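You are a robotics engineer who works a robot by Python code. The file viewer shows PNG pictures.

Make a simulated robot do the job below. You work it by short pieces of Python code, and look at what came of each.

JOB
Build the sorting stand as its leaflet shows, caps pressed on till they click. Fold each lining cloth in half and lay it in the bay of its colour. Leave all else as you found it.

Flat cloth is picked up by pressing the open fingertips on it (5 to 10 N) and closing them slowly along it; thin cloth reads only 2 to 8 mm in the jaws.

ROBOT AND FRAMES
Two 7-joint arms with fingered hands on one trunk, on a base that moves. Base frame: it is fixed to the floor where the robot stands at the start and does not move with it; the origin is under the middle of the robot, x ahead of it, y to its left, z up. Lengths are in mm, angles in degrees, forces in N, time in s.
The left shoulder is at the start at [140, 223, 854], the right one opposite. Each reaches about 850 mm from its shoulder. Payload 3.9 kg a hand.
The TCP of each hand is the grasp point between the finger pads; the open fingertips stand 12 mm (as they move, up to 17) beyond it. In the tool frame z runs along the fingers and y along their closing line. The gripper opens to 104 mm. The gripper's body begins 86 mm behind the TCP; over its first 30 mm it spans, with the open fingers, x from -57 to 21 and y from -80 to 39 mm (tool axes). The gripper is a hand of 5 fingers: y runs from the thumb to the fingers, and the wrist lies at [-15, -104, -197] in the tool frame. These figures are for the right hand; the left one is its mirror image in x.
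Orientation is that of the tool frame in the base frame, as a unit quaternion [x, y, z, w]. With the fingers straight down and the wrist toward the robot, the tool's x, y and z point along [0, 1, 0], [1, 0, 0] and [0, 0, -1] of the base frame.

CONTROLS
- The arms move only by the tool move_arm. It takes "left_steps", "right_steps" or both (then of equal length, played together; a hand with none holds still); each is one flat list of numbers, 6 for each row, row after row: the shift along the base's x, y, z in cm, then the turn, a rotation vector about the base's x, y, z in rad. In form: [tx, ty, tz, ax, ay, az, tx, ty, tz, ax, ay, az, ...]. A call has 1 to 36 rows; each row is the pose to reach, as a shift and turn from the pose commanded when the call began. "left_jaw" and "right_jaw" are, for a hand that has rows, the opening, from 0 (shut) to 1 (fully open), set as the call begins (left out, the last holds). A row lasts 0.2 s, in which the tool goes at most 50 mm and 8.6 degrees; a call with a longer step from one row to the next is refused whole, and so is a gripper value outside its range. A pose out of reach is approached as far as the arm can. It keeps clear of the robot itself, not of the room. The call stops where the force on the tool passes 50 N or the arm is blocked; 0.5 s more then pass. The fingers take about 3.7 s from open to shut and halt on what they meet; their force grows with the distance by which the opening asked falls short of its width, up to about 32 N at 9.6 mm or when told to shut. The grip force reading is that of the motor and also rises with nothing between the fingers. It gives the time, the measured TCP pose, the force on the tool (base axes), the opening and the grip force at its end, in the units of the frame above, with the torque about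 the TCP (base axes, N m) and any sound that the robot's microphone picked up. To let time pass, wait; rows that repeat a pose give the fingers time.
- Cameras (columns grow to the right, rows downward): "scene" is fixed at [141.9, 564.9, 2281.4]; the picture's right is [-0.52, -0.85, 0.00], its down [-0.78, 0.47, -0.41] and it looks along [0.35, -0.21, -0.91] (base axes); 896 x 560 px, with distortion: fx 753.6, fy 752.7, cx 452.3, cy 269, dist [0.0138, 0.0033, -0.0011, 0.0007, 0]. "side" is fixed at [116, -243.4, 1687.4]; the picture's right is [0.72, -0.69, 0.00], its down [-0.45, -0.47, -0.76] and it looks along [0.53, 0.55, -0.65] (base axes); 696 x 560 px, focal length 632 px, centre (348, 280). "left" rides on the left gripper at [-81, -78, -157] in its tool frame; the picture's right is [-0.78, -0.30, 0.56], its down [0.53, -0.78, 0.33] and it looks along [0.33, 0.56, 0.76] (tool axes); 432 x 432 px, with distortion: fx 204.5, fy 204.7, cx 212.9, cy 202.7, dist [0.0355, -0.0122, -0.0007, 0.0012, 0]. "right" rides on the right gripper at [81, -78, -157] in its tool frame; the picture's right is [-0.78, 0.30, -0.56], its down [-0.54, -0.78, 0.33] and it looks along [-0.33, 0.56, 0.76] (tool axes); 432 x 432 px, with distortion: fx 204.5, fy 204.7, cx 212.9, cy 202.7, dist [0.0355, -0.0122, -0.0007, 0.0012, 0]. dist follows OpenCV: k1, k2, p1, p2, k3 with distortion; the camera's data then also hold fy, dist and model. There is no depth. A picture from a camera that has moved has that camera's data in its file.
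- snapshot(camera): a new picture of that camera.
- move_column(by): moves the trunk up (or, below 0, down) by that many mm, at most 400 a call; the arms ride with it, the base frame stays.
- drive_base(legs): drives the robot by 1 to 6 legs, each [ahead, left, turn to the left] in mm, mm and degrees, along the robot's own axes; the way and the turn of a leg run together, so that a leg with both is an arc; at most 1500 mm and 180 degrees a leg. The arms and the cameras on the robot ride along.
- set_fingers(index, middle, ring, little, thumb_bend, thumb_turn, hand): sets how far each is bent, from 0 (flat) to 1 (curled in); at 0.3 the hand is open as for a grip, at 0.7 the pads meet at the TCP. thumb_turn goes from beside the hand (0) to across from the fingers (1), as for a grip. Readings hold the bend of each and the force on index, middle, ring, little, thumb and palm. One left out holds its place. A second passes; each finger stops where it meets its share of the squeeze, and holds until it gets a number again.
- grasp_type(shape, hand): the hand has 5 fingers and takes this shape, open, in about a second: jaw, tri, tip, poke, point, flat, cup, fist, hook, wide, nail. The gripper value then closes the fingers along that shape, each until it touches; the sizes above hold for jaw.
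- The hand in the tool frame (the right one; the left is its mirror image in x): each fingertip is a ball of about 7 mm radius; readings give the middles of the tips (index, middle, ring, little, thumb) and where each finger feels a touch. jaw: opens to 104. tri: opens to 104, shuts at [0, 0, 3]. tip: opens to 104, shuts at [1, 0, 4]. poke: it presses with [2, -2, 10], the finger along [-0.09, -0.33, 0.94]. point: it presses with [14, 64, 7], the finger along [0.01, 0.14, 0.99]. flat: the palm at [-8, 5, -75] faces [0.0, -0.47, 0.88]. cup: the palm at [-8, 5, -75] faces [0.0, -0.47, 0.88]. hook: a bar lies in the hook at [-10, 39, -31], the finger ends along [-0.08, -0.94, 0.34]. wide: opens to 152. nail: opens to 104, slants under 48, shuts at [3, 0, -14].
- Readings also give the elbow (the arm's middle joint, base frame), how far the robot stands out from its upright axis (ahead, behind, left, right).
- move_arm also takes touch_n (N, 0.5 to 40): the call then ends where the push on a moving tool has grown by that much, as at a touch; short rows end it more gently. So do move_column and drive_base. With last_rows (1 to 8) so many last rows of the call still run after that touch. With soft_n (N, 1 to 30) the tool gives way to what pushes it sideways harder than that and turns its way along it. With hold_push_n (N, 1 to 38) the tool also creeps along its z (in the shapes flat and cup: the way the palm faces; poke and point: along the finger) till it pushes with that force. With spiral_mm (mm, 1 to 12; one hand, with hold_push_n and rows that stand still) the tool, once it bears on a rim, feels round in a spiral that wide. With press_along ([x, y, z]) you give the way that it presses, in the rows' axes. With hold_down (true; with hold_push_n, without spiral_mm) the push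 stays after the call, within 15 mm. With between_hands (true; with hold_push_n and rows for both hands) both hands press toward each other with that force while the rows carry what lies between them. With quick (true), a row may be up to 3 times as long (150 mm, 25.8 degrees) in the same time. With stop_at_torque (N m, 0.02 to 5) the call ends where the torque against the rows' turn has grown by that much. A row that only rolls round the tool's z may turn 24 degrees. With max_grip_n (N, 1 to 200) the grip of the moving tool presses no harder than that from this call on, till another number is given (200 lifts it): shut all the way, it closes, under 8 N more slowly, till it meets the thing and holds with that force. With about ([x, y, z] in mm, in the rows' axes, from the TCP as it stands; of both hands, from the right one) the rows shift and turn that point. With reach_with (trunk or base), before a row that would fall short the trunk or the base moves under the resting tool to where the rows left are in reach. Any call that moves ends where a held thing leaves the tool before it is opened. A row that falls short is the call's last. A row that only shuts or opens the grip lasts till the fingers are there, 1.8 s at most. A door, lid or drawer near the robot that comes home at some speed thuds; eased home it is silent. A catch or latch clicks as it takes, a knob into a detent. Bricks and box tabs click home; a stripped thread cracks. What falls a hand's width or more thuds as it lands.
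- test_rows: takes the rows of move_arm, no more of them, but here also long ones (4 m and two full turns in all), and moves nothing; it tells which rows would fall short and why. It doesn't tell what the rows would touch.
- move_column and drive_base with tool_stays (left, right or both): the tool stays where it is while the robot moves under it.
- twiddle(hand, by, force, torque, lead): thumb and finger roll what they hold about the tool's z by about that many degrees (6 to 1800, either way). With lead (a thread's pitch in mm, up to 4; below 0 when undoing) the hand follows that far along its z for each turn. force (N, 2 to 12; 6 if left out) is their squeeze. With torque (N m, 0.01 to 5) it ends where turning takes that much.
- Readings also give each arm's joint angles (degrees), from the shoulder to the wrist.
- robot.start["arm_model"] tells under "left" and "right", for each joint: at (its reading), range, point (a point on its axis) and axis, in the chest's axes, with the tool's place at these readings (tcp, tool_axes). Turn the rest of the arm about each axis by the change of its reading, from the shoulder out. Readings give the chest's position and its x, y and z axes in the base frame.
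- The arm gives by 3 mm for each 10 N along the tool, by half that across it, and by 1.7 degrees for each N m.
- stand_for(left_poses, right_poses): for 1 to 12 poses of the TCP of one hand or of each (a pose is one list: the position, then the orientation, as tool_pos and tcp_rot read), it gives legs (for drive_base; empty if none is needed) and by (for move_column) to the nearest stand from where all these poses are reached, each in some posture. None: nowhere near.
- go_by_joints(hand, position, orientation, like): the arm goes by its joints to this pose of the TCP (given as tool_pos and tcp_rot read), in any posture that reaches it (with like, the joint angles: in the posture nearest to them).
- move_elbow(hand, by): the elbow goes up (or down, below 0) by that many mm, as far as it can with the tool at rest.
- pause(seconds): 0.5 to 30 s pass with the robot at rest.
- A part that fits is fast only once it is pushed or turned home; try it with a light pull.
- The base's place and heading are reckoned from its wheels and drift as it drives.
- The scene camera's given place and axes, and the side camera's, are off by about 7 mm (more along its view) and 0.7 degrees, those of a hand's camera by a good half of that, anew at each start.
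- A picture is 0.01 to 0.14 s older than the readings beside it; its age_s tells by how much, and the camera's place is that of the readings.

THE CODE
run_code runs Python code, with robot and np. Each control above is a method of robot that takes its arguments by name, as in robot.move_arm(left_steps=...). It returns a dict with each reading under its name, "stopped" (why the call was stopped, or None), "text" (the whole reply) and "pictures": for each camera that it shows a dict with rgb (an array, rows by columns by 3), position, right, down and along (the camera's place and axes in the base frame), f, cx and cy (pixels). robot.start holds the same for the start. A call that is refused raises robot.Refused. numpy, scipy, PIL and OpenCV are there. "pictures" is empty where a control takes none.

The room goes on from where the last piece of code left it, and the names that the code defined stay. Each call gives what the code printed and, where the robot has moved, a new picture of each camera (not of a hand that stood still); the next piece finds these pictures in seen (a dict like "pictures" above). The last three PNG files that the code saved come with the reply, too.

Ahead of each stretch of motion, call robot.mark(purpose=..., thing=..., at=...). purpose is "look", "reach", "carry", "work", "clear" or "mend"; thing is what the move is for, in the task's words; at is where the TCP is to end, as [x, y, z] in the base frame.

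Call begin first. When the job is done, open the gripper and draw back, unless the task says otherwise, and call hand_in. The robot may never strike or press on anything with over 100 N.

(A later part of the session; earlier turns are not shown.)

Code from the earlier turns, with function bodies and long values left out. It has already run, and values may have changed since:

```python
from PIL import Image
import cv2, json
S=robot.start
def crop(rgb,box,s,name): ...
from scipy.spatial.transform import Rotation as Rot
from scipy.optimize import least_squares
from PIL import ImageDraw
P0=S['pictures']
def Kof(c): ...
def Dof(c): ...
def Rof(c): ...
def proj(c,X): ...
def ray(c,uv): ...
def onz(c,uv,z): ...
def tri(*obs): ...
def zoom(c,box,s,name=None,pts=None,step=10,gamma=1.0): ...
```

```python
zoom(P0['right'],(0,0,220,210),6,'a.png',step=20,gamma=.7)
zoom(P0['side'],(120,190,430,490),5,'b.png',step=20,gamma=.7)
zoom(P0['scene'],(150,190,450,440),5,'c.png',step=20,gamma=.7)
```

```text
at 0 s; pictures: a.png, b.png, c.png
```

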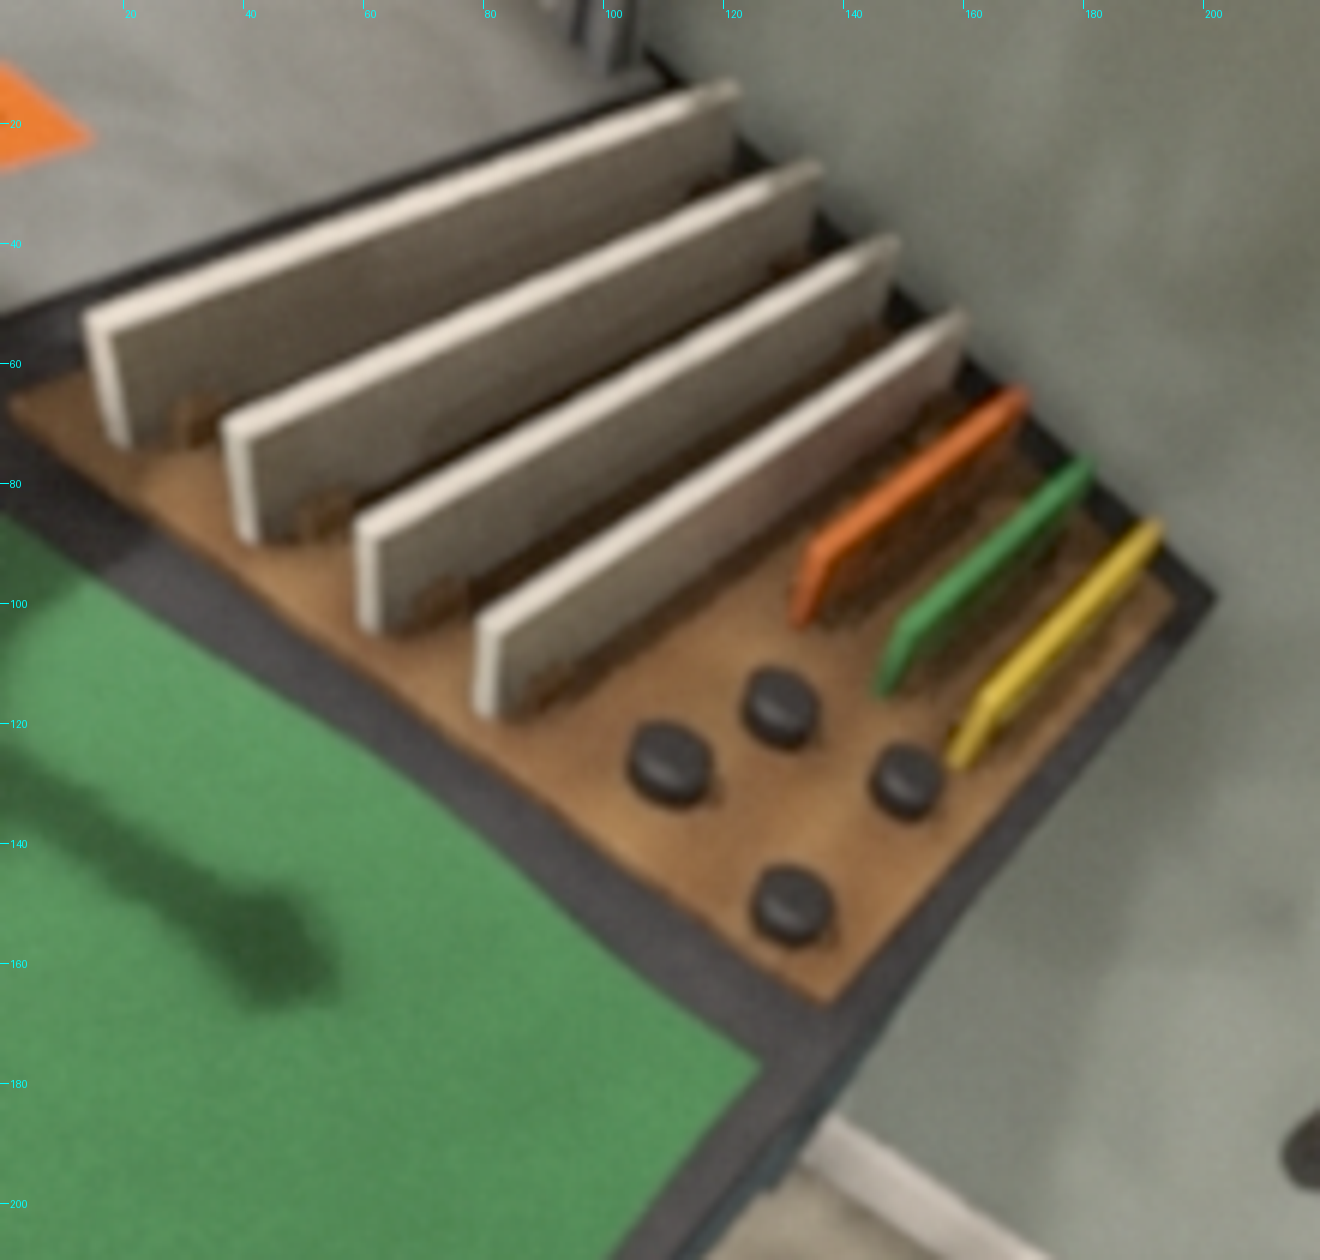

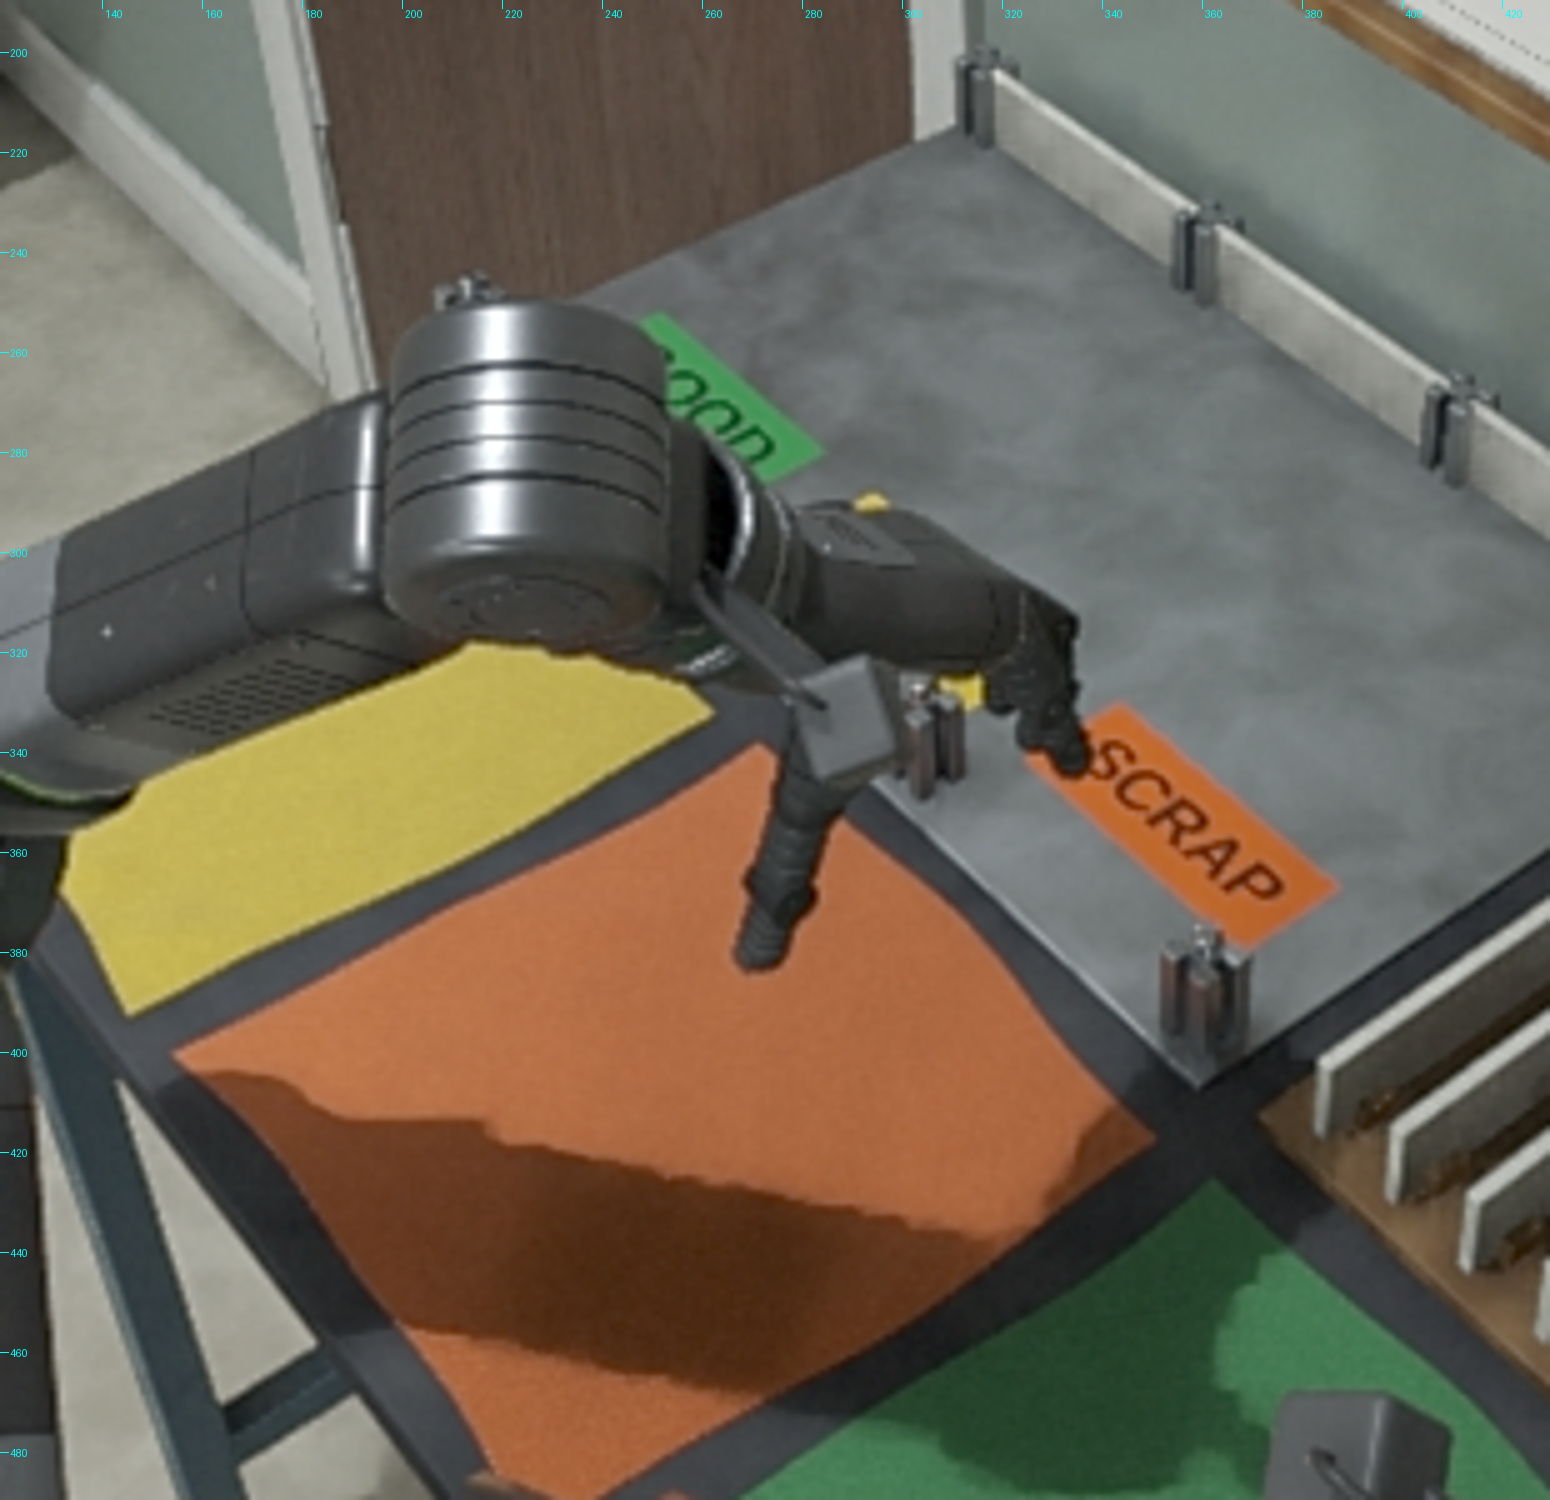

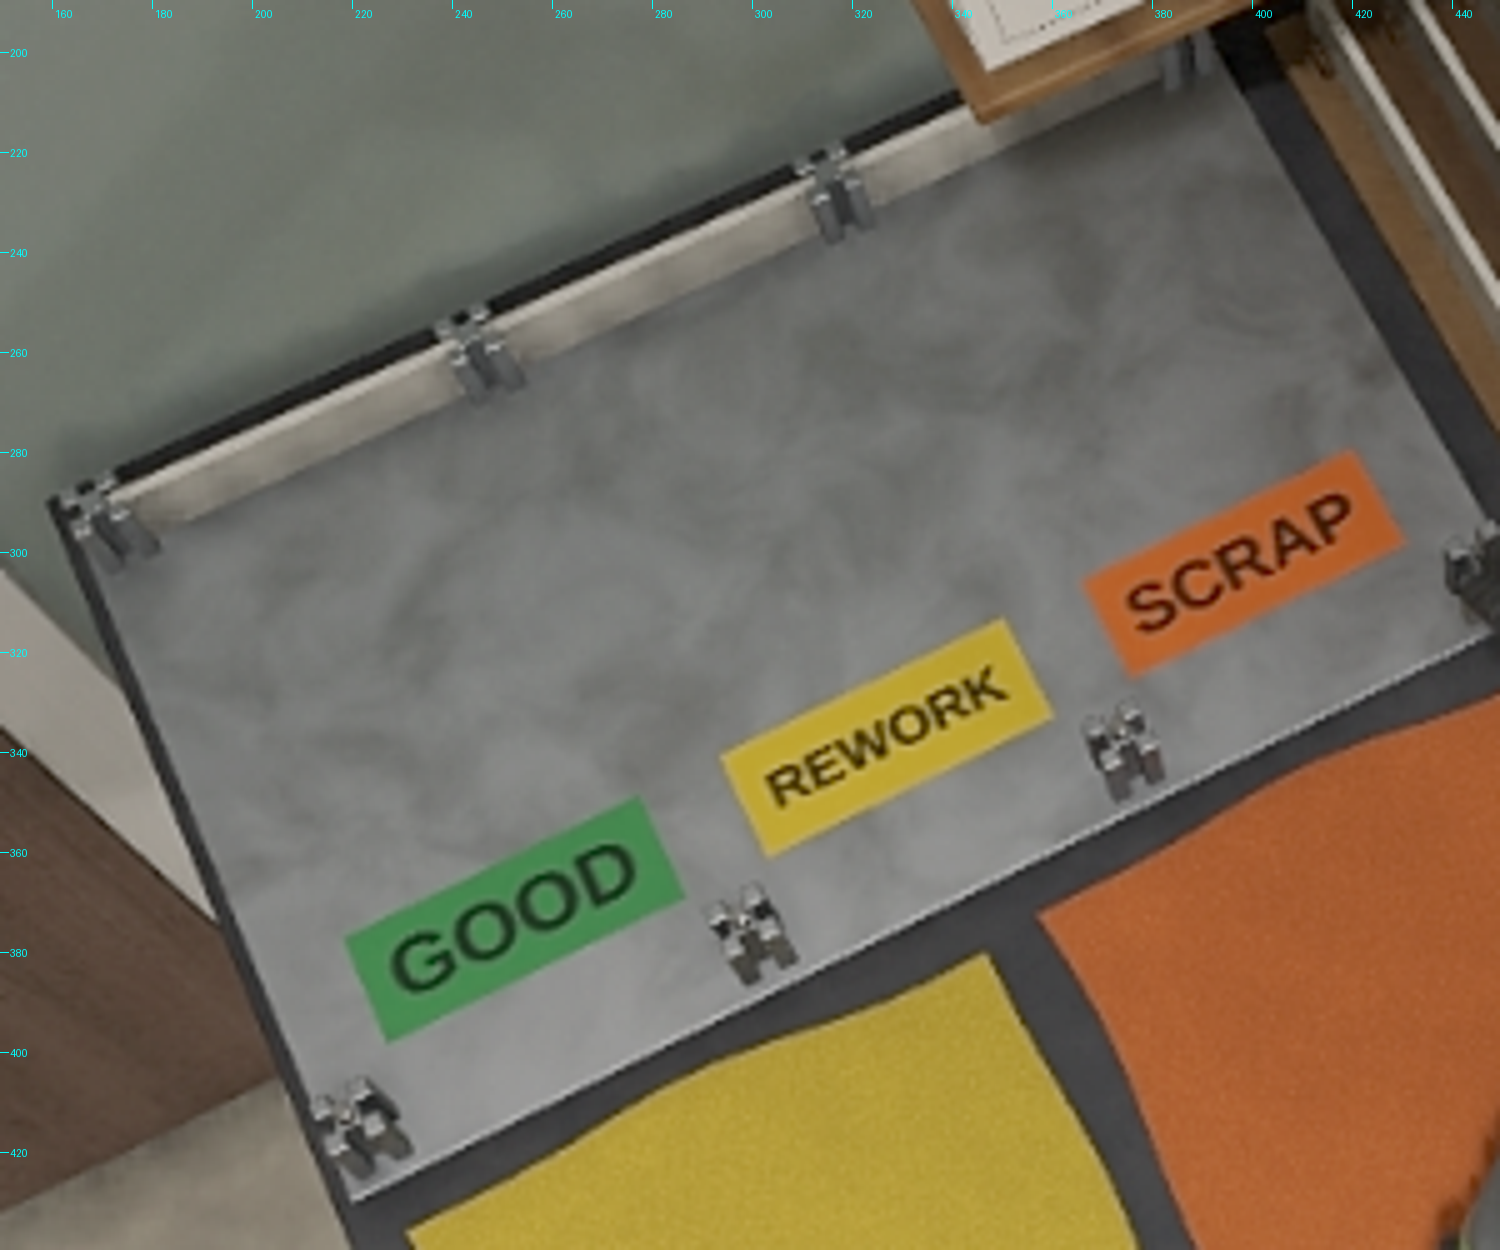

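```python
def Z(box,s,d): return {k:np.array([box[0]+v[0]/s-.5,box[1]+v[1]/s-.5]) for k,v in d.items()}
ob={}
ob['side']=Z((330,290),5,dict(sBR=(291,386),sBL=(73,201),rFL=(208,620),rBR=(1330,632),tBR=(1420,610),gBL=(163,677),oBR=(106,638),pFR=(149,587),
 d1n=(274,563),d2n=(346,630),d3n=(422,697),d4n=(502,768),d1f=(805,195),d2f=(878,246),d3f=(955,298),d4f=(1034,353),
 d1b=(272,638),d2b=(344,702),d3b=(417,770),d4b=(495,840),On=(815,653),Gn=(903,722),Yn=(988,794),Of=(1096,429),Gf=(1177,489),Yf=(1267,549),
 cA=(767,803),cB=(647,868),cC=(898,878),cD=(747,1014)))
ob['side'].update(Z((120,190),5,dict(goBL=(660,311),goBR=(827,452),yBR=(716,713),oBL=(758,741),yFR=(129,1018),oFL=(171,1053),rwBL=(873,490))))
ob['scene']=Z((390,130),7,dict(sBR=(215,1047),sFR=(290,1180),rFR=(1258,857),rBL=(90,460),tBR=(795,100),gBR=(1303,945),
 d2n=(686,1053),d3n=(790,1002),d4n=(893,952),d1f=(158,393),d2f=(260,347),d3f=(360,302),d4f=(458,255),d2b=(680,1108),d3b=(783,1057),d4b=(885,1005),
 On=(810,612),Gn=(910,565),Yn=(1012,517),Of=(574,241),Gf=(672,196),Yf=(772,150),cA=(925,724),cB=(982,861),cC=(1034,638),cD=(1163,826)))
ob['scene'].update(Z((150,190),5,dict(sBL=(1081,583),goBL=(344,939),goBR=(640,794),yBR=(987,952),oBL=(1036,915),rwBL=(720,756))))
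ob['scene'].update(Z((150,130),3,dict(yFR=(747,1094),oFL=(781,1070),oFR=(1119,892),gFL=(1150,868))))
ob['left']=Z((190,0),6,dict(sBR=(235,1038),rFL=(490,1167),gBL=(548,1228),oBR=(477,1281),pFR=(428,1221),
 d1n=(490,1050),d2n=(612,975),d3n=(741,893),d4n=(890,803),d1f=(215,520),d2f=(290,455),d3f=(372,385),d4f=(460,312),
 d1b=(530,1100),d2b=(644,1036),d3b=(768,968),d4b=(900,891),On=(795,468),Gn=(930,368),Yn=(1075,263),Of=(567,246),Gf=(668,160),Yf=(778,68),
 cA=(962,560),cB=(1042,688),cC=(1124,415),cD=(1347,568)))
ob['left'].update(dict(oFR=np.array([350.,399]),gFL=np.array([371.5,390.5]),oFL=np.array([188.5,416]),yFR=np.array([177.,422])))
ob['right']=Z((0,0),6,dict(sBR=(97,135),rFL=(7,405),rFR=(828,1007),rBR=(1178,598),tBR=(1220,595),gBR=(763,1067),
 d1n=(95,322),d2n=(236,428),d3n=(366,526),d4n=(488,624),d1f=(735,85),d2f=(818,165),d3f=(893,240),d4f=(963,313),
 d1b=(122,447),d2b=(250,543),d3b=(372,633),d4b=(487,718),On=(818,553),Gn=(905,628),Yn=(988,697),Of=(1023,390),Gf=(1091,457),Yf=(1158,522),
 cA=(780,698),cB=(668,755),cC=(908,775),cD=(793,898)))
cams=['scene','side','left','right']
names=sorted({k for c in cams for k in ob[c] if sum(k in ob[d] for d in cams)>=2})
X0=np.array([tri(*[(P0[c],ob[c][k]) for c in cams if k in ob[c]])[0] for k in names])
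def adj(c,p):
    R=Rof(c); R2=Rot.from_rotvec(p[3:6]).as_matrix()@R   # correction in camera axes
    d=dict(c); d['position']=c['position']+R.T@p[:3]; d['right'],d['down'],d['along']=R2; return d
sig={'scene':(5,.007),'side':(5,.007),'left':(2.5,.004),'right':(2.5,.004)}
def res(v):
    r=[];X=v[24:].reshape(-1,3)
    for i,c in enumerate(cams):
        p=v[6*i:6*i+6];cc=adj(P0[c],p)
        idx=[j for j,k in enumerate(names) if k in ob[c]]
        r.append(((proj(cc,X[idx])-np.array([ob[c][names[j]] for j in idx]))/.4).ravel())
        r.append(p[:3]/sig[c][0]);r.append(p[3:]/sig[c][1])
    return np.concatenate(r)
o=least_squares(res,np.r_[np.zeros(24),X0.ravel()],loss='soft_l1',x_scale='jac')
print(np.std(o.fun)); corr={c:o.x[6*i:6*i+6] for i,c in enumerate(cams)}
for c in cams: print(c,corr[c][:3],np.degrees(corr[c][3:]))
PT=dict(zip(names,o.x[24:].reshape(-1,3)))
for k in names: print(k,PT[k])
```

```text
1.0632253891939332
scene [0.2  2.03 3.27] [-0.07 -0.23 -0.52]
side [ 2.72 -3.15 -4.49] [ 0.24 -0.42  0.1 ]
left [1.92 5.39 5.71] [ 0.18  0.19 -0.12]
right [ 4.43 -1.91 -2.71] [-0.15  0.04 -0.05]
Gf [896.86   7.81 831.54]
Gn [745.27  17.26 830.52]
Of [900.34  43.24 830.81]
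On [747.3   53.44 830.33]
Yf [894.63 -28.46 832.  ]
Yn [742.   -18.01 831.59]
cA [704.23  36.5  806.44]
cB [655.61  48.24 806.51]
cC [711.88 -10.01 806.47]
cD [636.68  -6.12 806.76]
d1b [645.73 205.23 786.85]
d1f [921.59 185.87 831.2 ]
d1n [643.66 204.88 828.93]
d2b [642.64 168.32 788.1 ]
d2f [919.32 149.92 831.23]
d2n [641.12 168.28 829.85]
d3b [640.28 132.16 787.96]
d3f [916.77 114.19 831.51]
d3n [639.09 132.74 830.45]
d4b [638.62  95.99 787.68]
d4f [914.9   78.57 830.84]
d4n [636.47  96.43 830.75]
gBL [607.49 220.81 784.1 ]
gBR [588.02 -28.97 782.28]
gFL [356.09 243.69 783.78]
goBL [762.01 740.07 790.96]
goBR [755.   610.43 789.41]
oBL [624.59 495.94 784.87]
oBR [604.53 246.52 784.17]
oFL [372.64 518.32 784.17]
oFR [353.2  269.84 784.33]
pFR [629.24 250.22 787.47]
rBR [906.45 -54.26 801.16]
rFL [633.34 225.33 788.86]
rFR [619.86 -34.02 785.08]
rwBL [751.45 574.76 791.9 ]
sBL [742.31 409.08 788.87]
sBR [734.44 279.24 789.42]
tBR [939.43 -69.44 797.16]
yBR [621.99 520.34 784.38]
yFR [369.84 543.5  785.4 ]
at 0 s; pictures: none, as the robot has not moved
```

```python
for c in cams:
    cc=adj(P0[c],corr[c])
    print(c,{k:tuple(np.round(proj(cc,PT[k])-ob[c][k],1)) for k in names if k in ob[c] and np.linalg.norm(proj(cc,PT[k])-ob[c][k])>.7})
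for k in ['rBR','tBR','rFR','gBR']:
    for c in cams:
        if k in ob[c]: print(k,c,onz(adj(P0[c],corr[c]),ob[c][k],785))
```

```text
scene {'tBR': (np.float64(-0.1), np.float64(-5.8))}
side {'tBR': (np.float64(-1.2), np.float64(0.1))}
left {'Yf': (np.float64(-0.6), np.float64(-0.5)), 'd1n': (np.float64(-0.3), np.float64(-0.6))}
right {'cB': (np.float64(0.6), np.float64(-0.5)), 'cD': (np.float64(0.2), np.float64(-0.8)), 'rBR': (np.float64(0.1), np.float64(0.7))}
rBR side [920.31 -51.2  785.  ]
rBR right [931.73 -52.93 785.  ]
tBR scene [932.17 -65.83 785.  ]
tBR side [952.45 -68.43 785.  ]
tBR right [957.03 -68.66 785.  ]
rFR scene [619.29 -33.59 785.  ]
rFR right [620.45 -34.26 785.  ]
gBR scene [587.02 -27.77 785.  ]
gBR right [586.69 -29.19 785.  ]
at 0 s; pictures: none, as the robot has not moved
```

```python
for c in cams:
    ob[c].pop('tBR',None); ob[c].pop('rBR',None)
names=sorted({k for c in cams for k in ob[c] if sum(k in ob[d] for d in cams)>=2})
X0=np.array([PT[k] for k in names])
o=least_squares(res,np.r_[np.zeros(24),X0.ravel()],loss='soft_l1',x_scale='jac')
print(np.std(o.fun)); corr={c:o.x[6*i:6*i+6] for i,c in enumerate(cams)}
for c in cams: print(c,corr[c][:3],np.degrees(corr[c][3:]))
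PT=dict(zip(names,o.x[24:].reshape(-1,3)))
ang=np.radians(-4.4)
for k in ['d1','d2','d3','d4']:
    d=PT[k+'f']-PT[k+'n'];print(k,np.linalg.norm(d),np.degrees(np.arctan2(d[1],d[0])),(PT[k+'f']+PT[k+'n'])/2)
for k in 'OGY':
    d=PT[k+'f']-PT[k+'n'];print(k,np.linalg.norm(d),np.degrees(np.arctan2(d[1],d[0])),(PT[k+'f']+PT[k+'n'])/2)
def C(name,pic): return adj(pic,corr[name])
def ortho(c,z,xr,yr,s,name=None,gamma=.75,grid=50,pts=None,yaw=0,org=(0,0)):
    # picture: up = +x, left = +y
    xs=xr[1]-(np.arange(int((xr[1]-xr[0])*s))+.5)/s; ys=yr[1]-(np.arange(int((yr[1]-yr[0])*s))+.5)/s
    Xg,Yg=np.meshgrid(xs,ys,indexing='ij')
    ca,sa=np.cos(yaw),np.sin(yaw)
    W=np.stack([org[0]+ca*Xg-sa*Yg,org[1]+sa*Xg+ca*Yg,np.full_like(Xg,z)],-1)
    uv=proj(c,W).astype(np.float32)
    rgb=(255*(np.asarray(c['rgb'])/255.)**gamma).astype(np.uint8)
    im=Image.fromarray(cv2.remap(rgb,uv[...,0],uv[...,1],cv2.INTER_CUBIC))
    if grid:
        d=ImageDraw.Draw(im)
        for x in np.arange(np.ceil(xr[0]/grid)*grid,xr[1],grid):
            r=(xr[1]-x)*s; d.line([(0,r),(10,r)],fill=(0,255,255)); d.text((12,r-5),'%g'%x,fill=(0,255,255))
            for y in np.arange(np.ceil(yr[0]/grid)*grid,yr[1],grid):
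                q=(yr[1]-y)*s; d.line([(q-2,r),(q+2,r)],fill=(0,255,255)); d.line([(q,r-2),(q,r+2)],fill=(0,255,255))
        for y in np.arange(np.ceil(yr[0]/grid)*grid,yr[1],grid):
            q=(yr[1]-y)*s; d.line([(q,0),(q,10)],fill=(0,255,255)); d.text((q+2,10),'%g'%y,fill=(0,255,255))
        if pts is not None:
            for p in pts:
                r=(xr[1]-p[0])*s;q=(yr[1]-p[1])*s; d.ellipse([q-2,r-2,q+2,r+2],fill=(255,0,255))
    if name: im.save(name)
    return im
ortho(C('scene',P0['scene']),786,(300,1060),(-120,880),1.5,'a.png')
ortho(C('side',P0['side']),786,(300,1060),(-120,880),1.5,'b.png')
for k in names: print(k,PT[k])
```

```text
0.5813915975017058
scene [0.36 0.86 3.37] [-0.03 -0.22 -0.52]
side [ 1.22 -3.84 -4.65] [ 0.27 -0.49  0.13]
left [1.98 5.56 5.73] [ 0.16  0.2  -0.11]
right [ 4.21 -1.77 -2.29] [-0.2   0.04 -0.04]
d1 278.4278009053919 -3.9167159223217216 [782.57 195.43 830.06]
d2 278.7011132192141 -3.7712616270788724 [780.14 159.14 830.59]
d3 278.2853763048283 -3.8161815113022275 [777.88 123.51 831.03]
d4 279.0786259534192 -3.6718579432061573 [775.67  87.53 830.85]
O 153.4350307214848 -3.819549857082839 [823.8   48.38 830.6 ]
G 151.9822009962776 -3.577469711724957 [821.07  12.57 831.07]
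Y 153.10323113696413 -3.9354807029820127 [818.34 -23.2  831.82]
Gf [896.91   7.83 831.56]
Gn [745.23  17.31 830.58]
Of [900.35  43.27 830.83]
On [747.25  53.49 830.37]
Yf [894.71 -28.45 832.  ]
Yn [741.97 -17.94 831.63]
cA [704.2   36.54 806.46]
cB [655.57  48.28 806.51]
cC [711.86  -9.96 806.46]
cD [636.64  -6.08 806.75]
d1b [645.74 205.26 786.76]
d1f [921.45 185.92 831.35]
d1n [643.68 204.94 828.77]
d2b [642.63 168.34 788.05]
d2f [919.18 149.98 831.38]
d2n [641.09 168.31 829.8 ]
d3b [640.26 132.18 787.93]
d3f [916.71 114.24 831.62]
d3n [639.05 132.77 830.44]
d4b [638.59  96.02 787.67]
d4f [914.92  78.59 830.93]
d4n [636.42  96.47 830.76]
gBL [607.45 220.83 784.06]
gBR [587.98 -28.88 782.5 ]
gFL [356.1  243.68 783.8 ]
goBL [762.29 740.15 790.4 ]
goBR [755.18 610.43 789.03]
oBL [624.64 495.93 784.65]
oBR [604.49 246.55 784.12]
oFL [372.62 518.3  784.06]
oFR [353.21 269.81 784.33]
pFR [629.22 250.25 787.4 ]
rFL [633.38 225.37 788.71]
rFR [619.78 -33.9  785.35]
rwBL [751.6  574.75 791.56]
sBL [742.36 409.05 788.71]
sBR [734.39 279.26 789.42]
yBR [622.06 520.33 784.13]
yFR [369.82 543.45 785.29]
at 0 s; pictures: a.png, b.png
```

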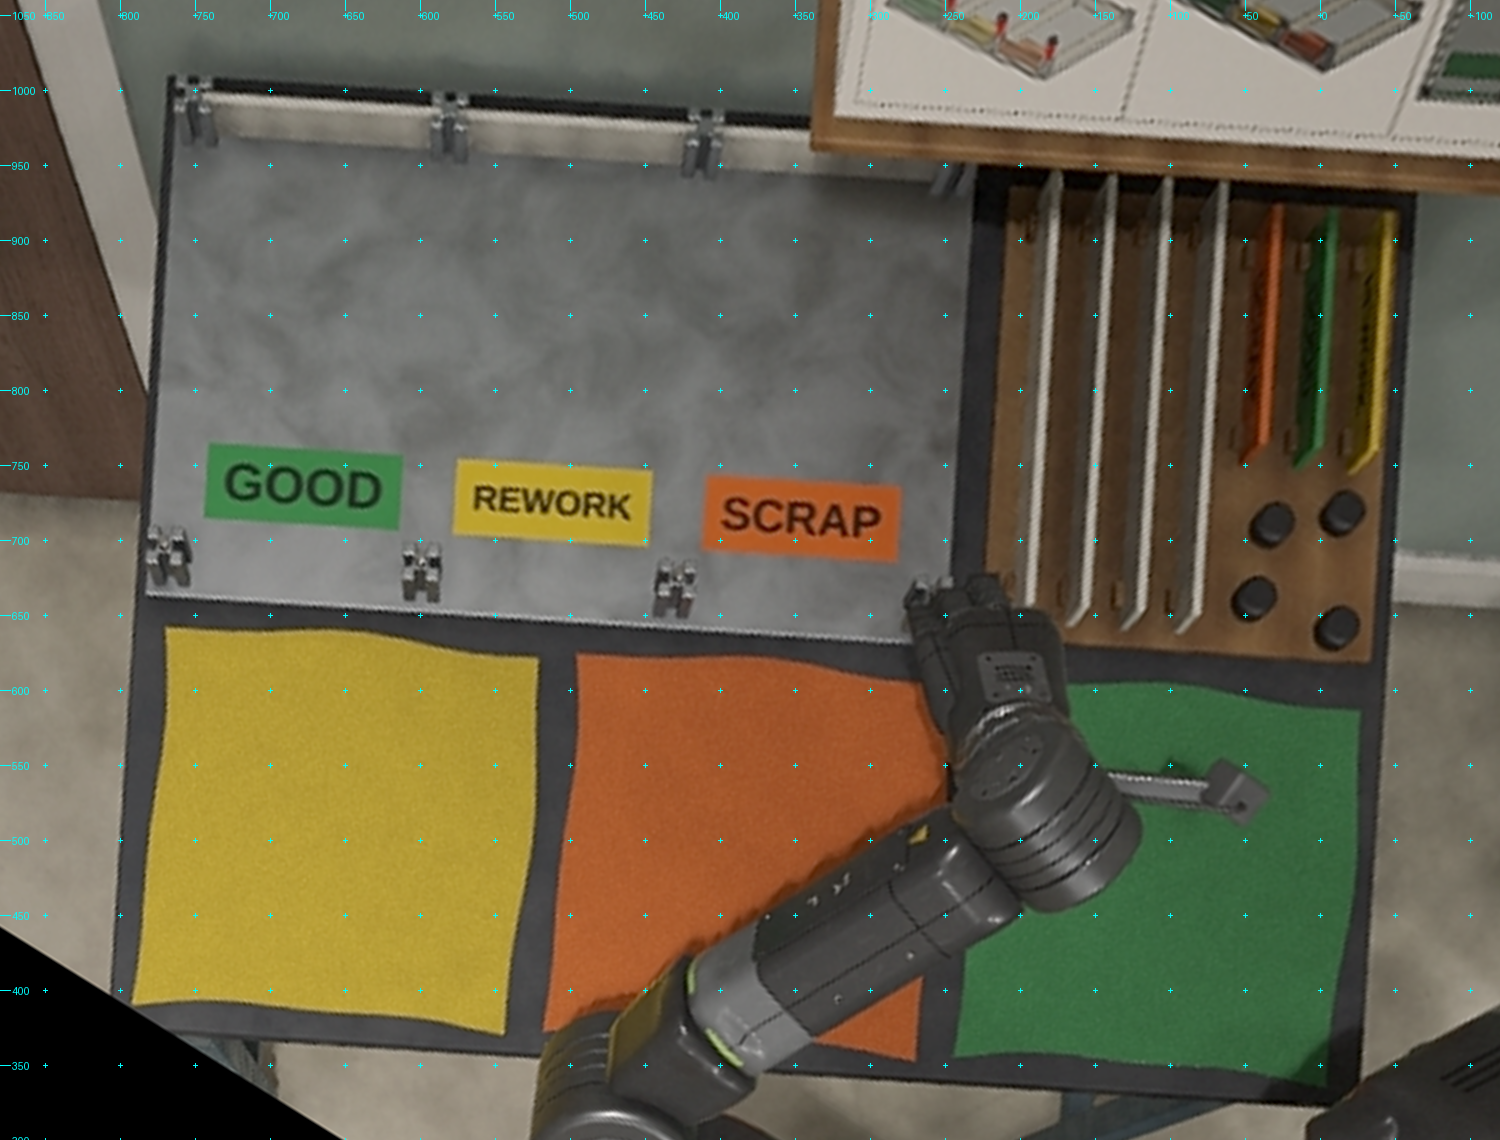

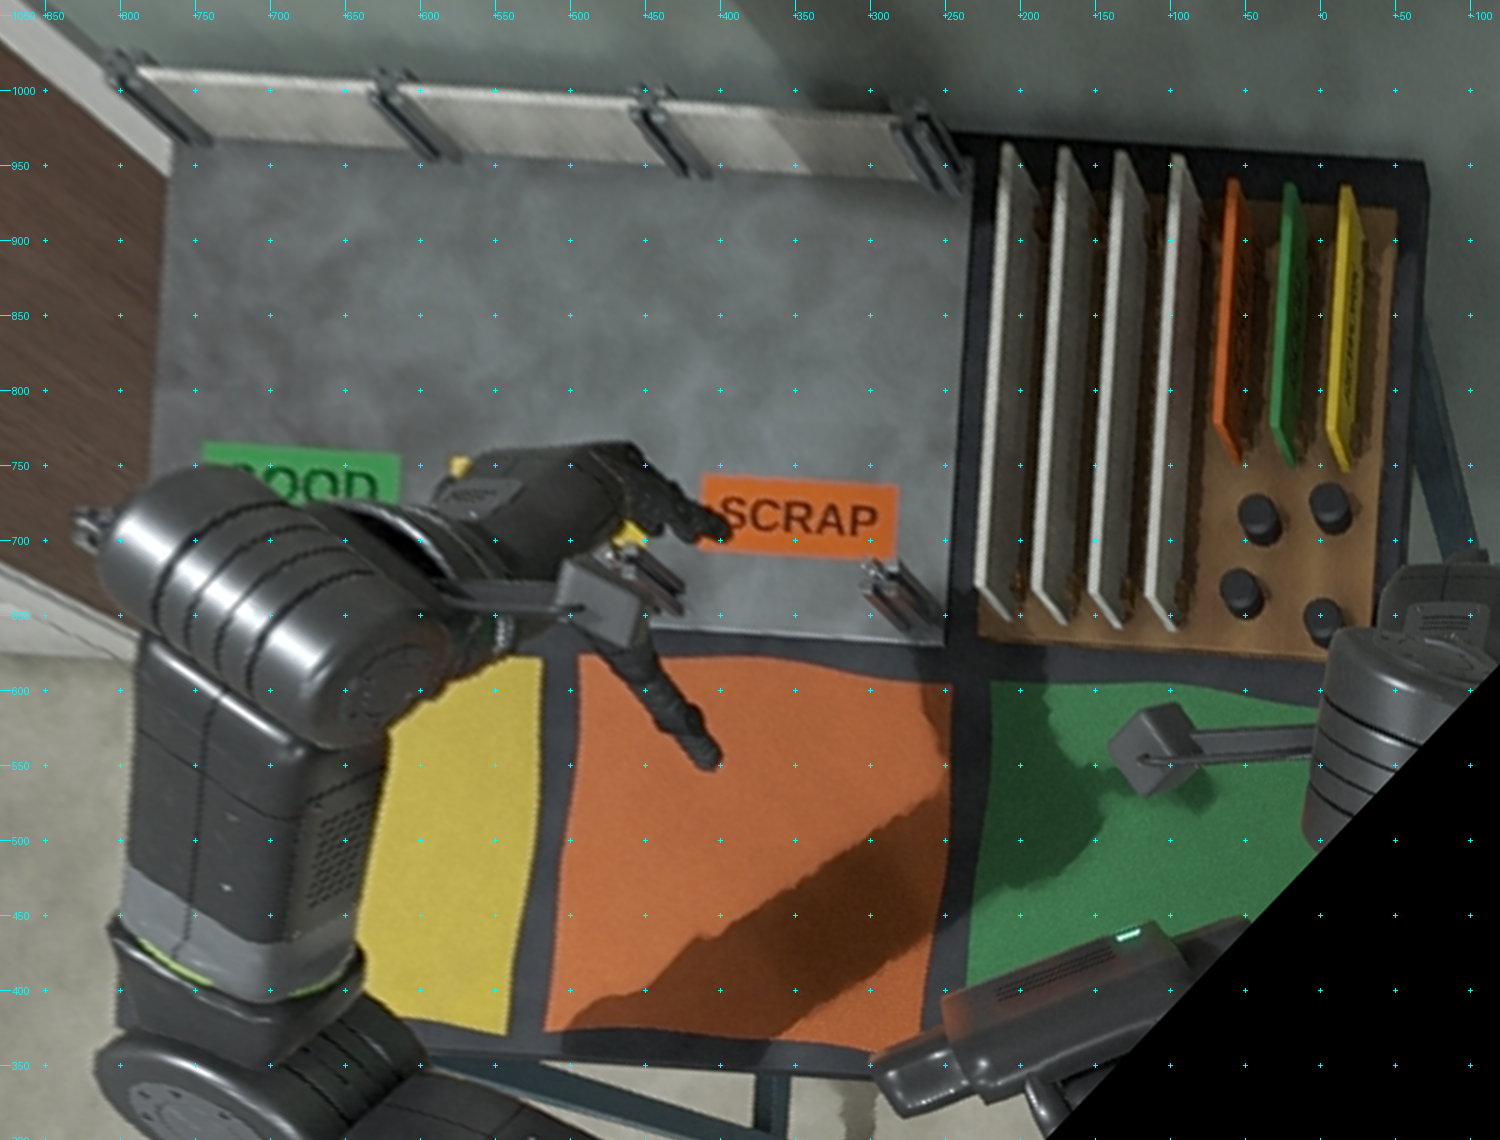

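```python
import time
def snap(name,n=1):
    acc=None
    for i in range(n):
        r=robot.snapshot(camera=name)
        p=r['pictures'][name] if 'pictures' in r else r
        acc=np.asarray(p['rgb']).astype(float) if acc is None else acc+p['rgb']
    p=dict(p); p['rgb']=acc/n; return p
A0={c:snap(c,6) for c in cams}
sc=C('scene',A0['scene']); sd=C('side',A0['side'])
print('shelf FL',tri((sc,(346.5,212.5)),(sd,(365.5,177))))
print('shelf FR',tri((sc,(563,113.5)),(sd,(592.5,317))))
def Rtool(yaw,tilt=0,pitch=0):
    # yaw: heading of tool y (deg); tilt: about tool y ; pitch: about tool x
    R0=np.array([[0,1,0],[1,0,0],[0,0,-1.]])
    return Rot.from_euler('z',yaw,degrees=True)*Rot.from_matrix(R0)*Rot.from_euler('y',tilt,degrees=True)*Rot.from_euler('x',pitch,degrees=True)
def pose(p,R): return list(map(float,p))+list(map(float,R.as_quat()))
for t in (0,20,35):
    R=Rtool(-93.8,t); print(t,R.as_matrix()[:,2])
    L=[pose(p,R) for p in [(782,195,820),(775,87,820),(790,255,820),(823,755,820),(823,755,890)]]
    r=robot.stand_for(left_poses=L); print(r if r is None else {k:r[k] for k in r if k!='pictures'})
    for l in L[1:4]:
        r=robot.stand_for(left_poses=[l]); print('   ',r if r is None else r.get('text',r))
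zoom(A0['scene'],(200,320,400,440),8,'a.png',step=10,gamma=.8)
zoom(A0['left'],(210,160,290,230),16,'b.png',step=10,gamma=.8)
zoom(A0['scene'],(540,300,896,560),4,'c.png',step=20,gamma=.6)
```

```text
shelf FL (array([ 769.94,  389.17, 1140.96]), [array([-0.1, -0.9]), array([-0.8,  0.5])])
shelf FR (array([ 741.59,  -45.16, 1140.9 ]), [array([ 0. , -0.4]), array([-0.6,  0.3])])
0 [ 0. -0. -1.]
{'stopped': None, 'text': 'legs: [[225.0, 525.0, 0.0], [0.0, 0.0, -60.0]]\nby: 100.0', 'legs': [[225.0, 525.0, 0.0], [0.0, 0.0, -60.0]], 'by': 100.0}
    legs: [[75.0, 75.0, 0.0], [0.0, 0.0, -30.0]]
by: 0.0
    legs: [[225.0, 300.0, 0.0], [0.0, 0.0, -15.0]]
by: 100.0
    legs: [[225.0, 525.0, 0.0], [0.0, 0.0, -15.0]]
by: 100.0
20 [ 0.34 -0.02 -0.94]
{'stopped': None, 'text': 'legs: [[225.0, 375.0, 0.0], [0.0, 0.0, -30.0]]\nby: 100.0', 'legs': [[225.0, 375.0, 0.0], [0.0, 0.0, -30.0]], 'by': 100.0}
    legs: [[75.0, 75.0, 0.0], [0.0, 0.0, -15.0]]
by: 0.0
    legs: [[75.0, 150.0, 0.0], [0.0, 0.0, -15.0]]
by: 0.0
    legs: [[225.0, 450.0, 0.0]]
by: 100.0
35 [ 0.57 -0.04 -0.82]
{'stopped': None, 'text': 'legs: [[225.0, 375.0, 0.0], [0.0, 0.0, -15.0]]\nby: 100.0', 'legs': [[225.0, 375.0, 0.0], [0.0, 0.0, -15.0]], 'by': 100.0}
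    legs: [[75.0, 75.0, 0.0]]
by: 0.0
    legs: [[75.0, 75.0, 0.0]]
by: 0.0
    legs: [[150.0, 450.0, 0.0]]
by: 0.0
at 0 s; pictures: scene, side, a.png, b.png, c.png
```

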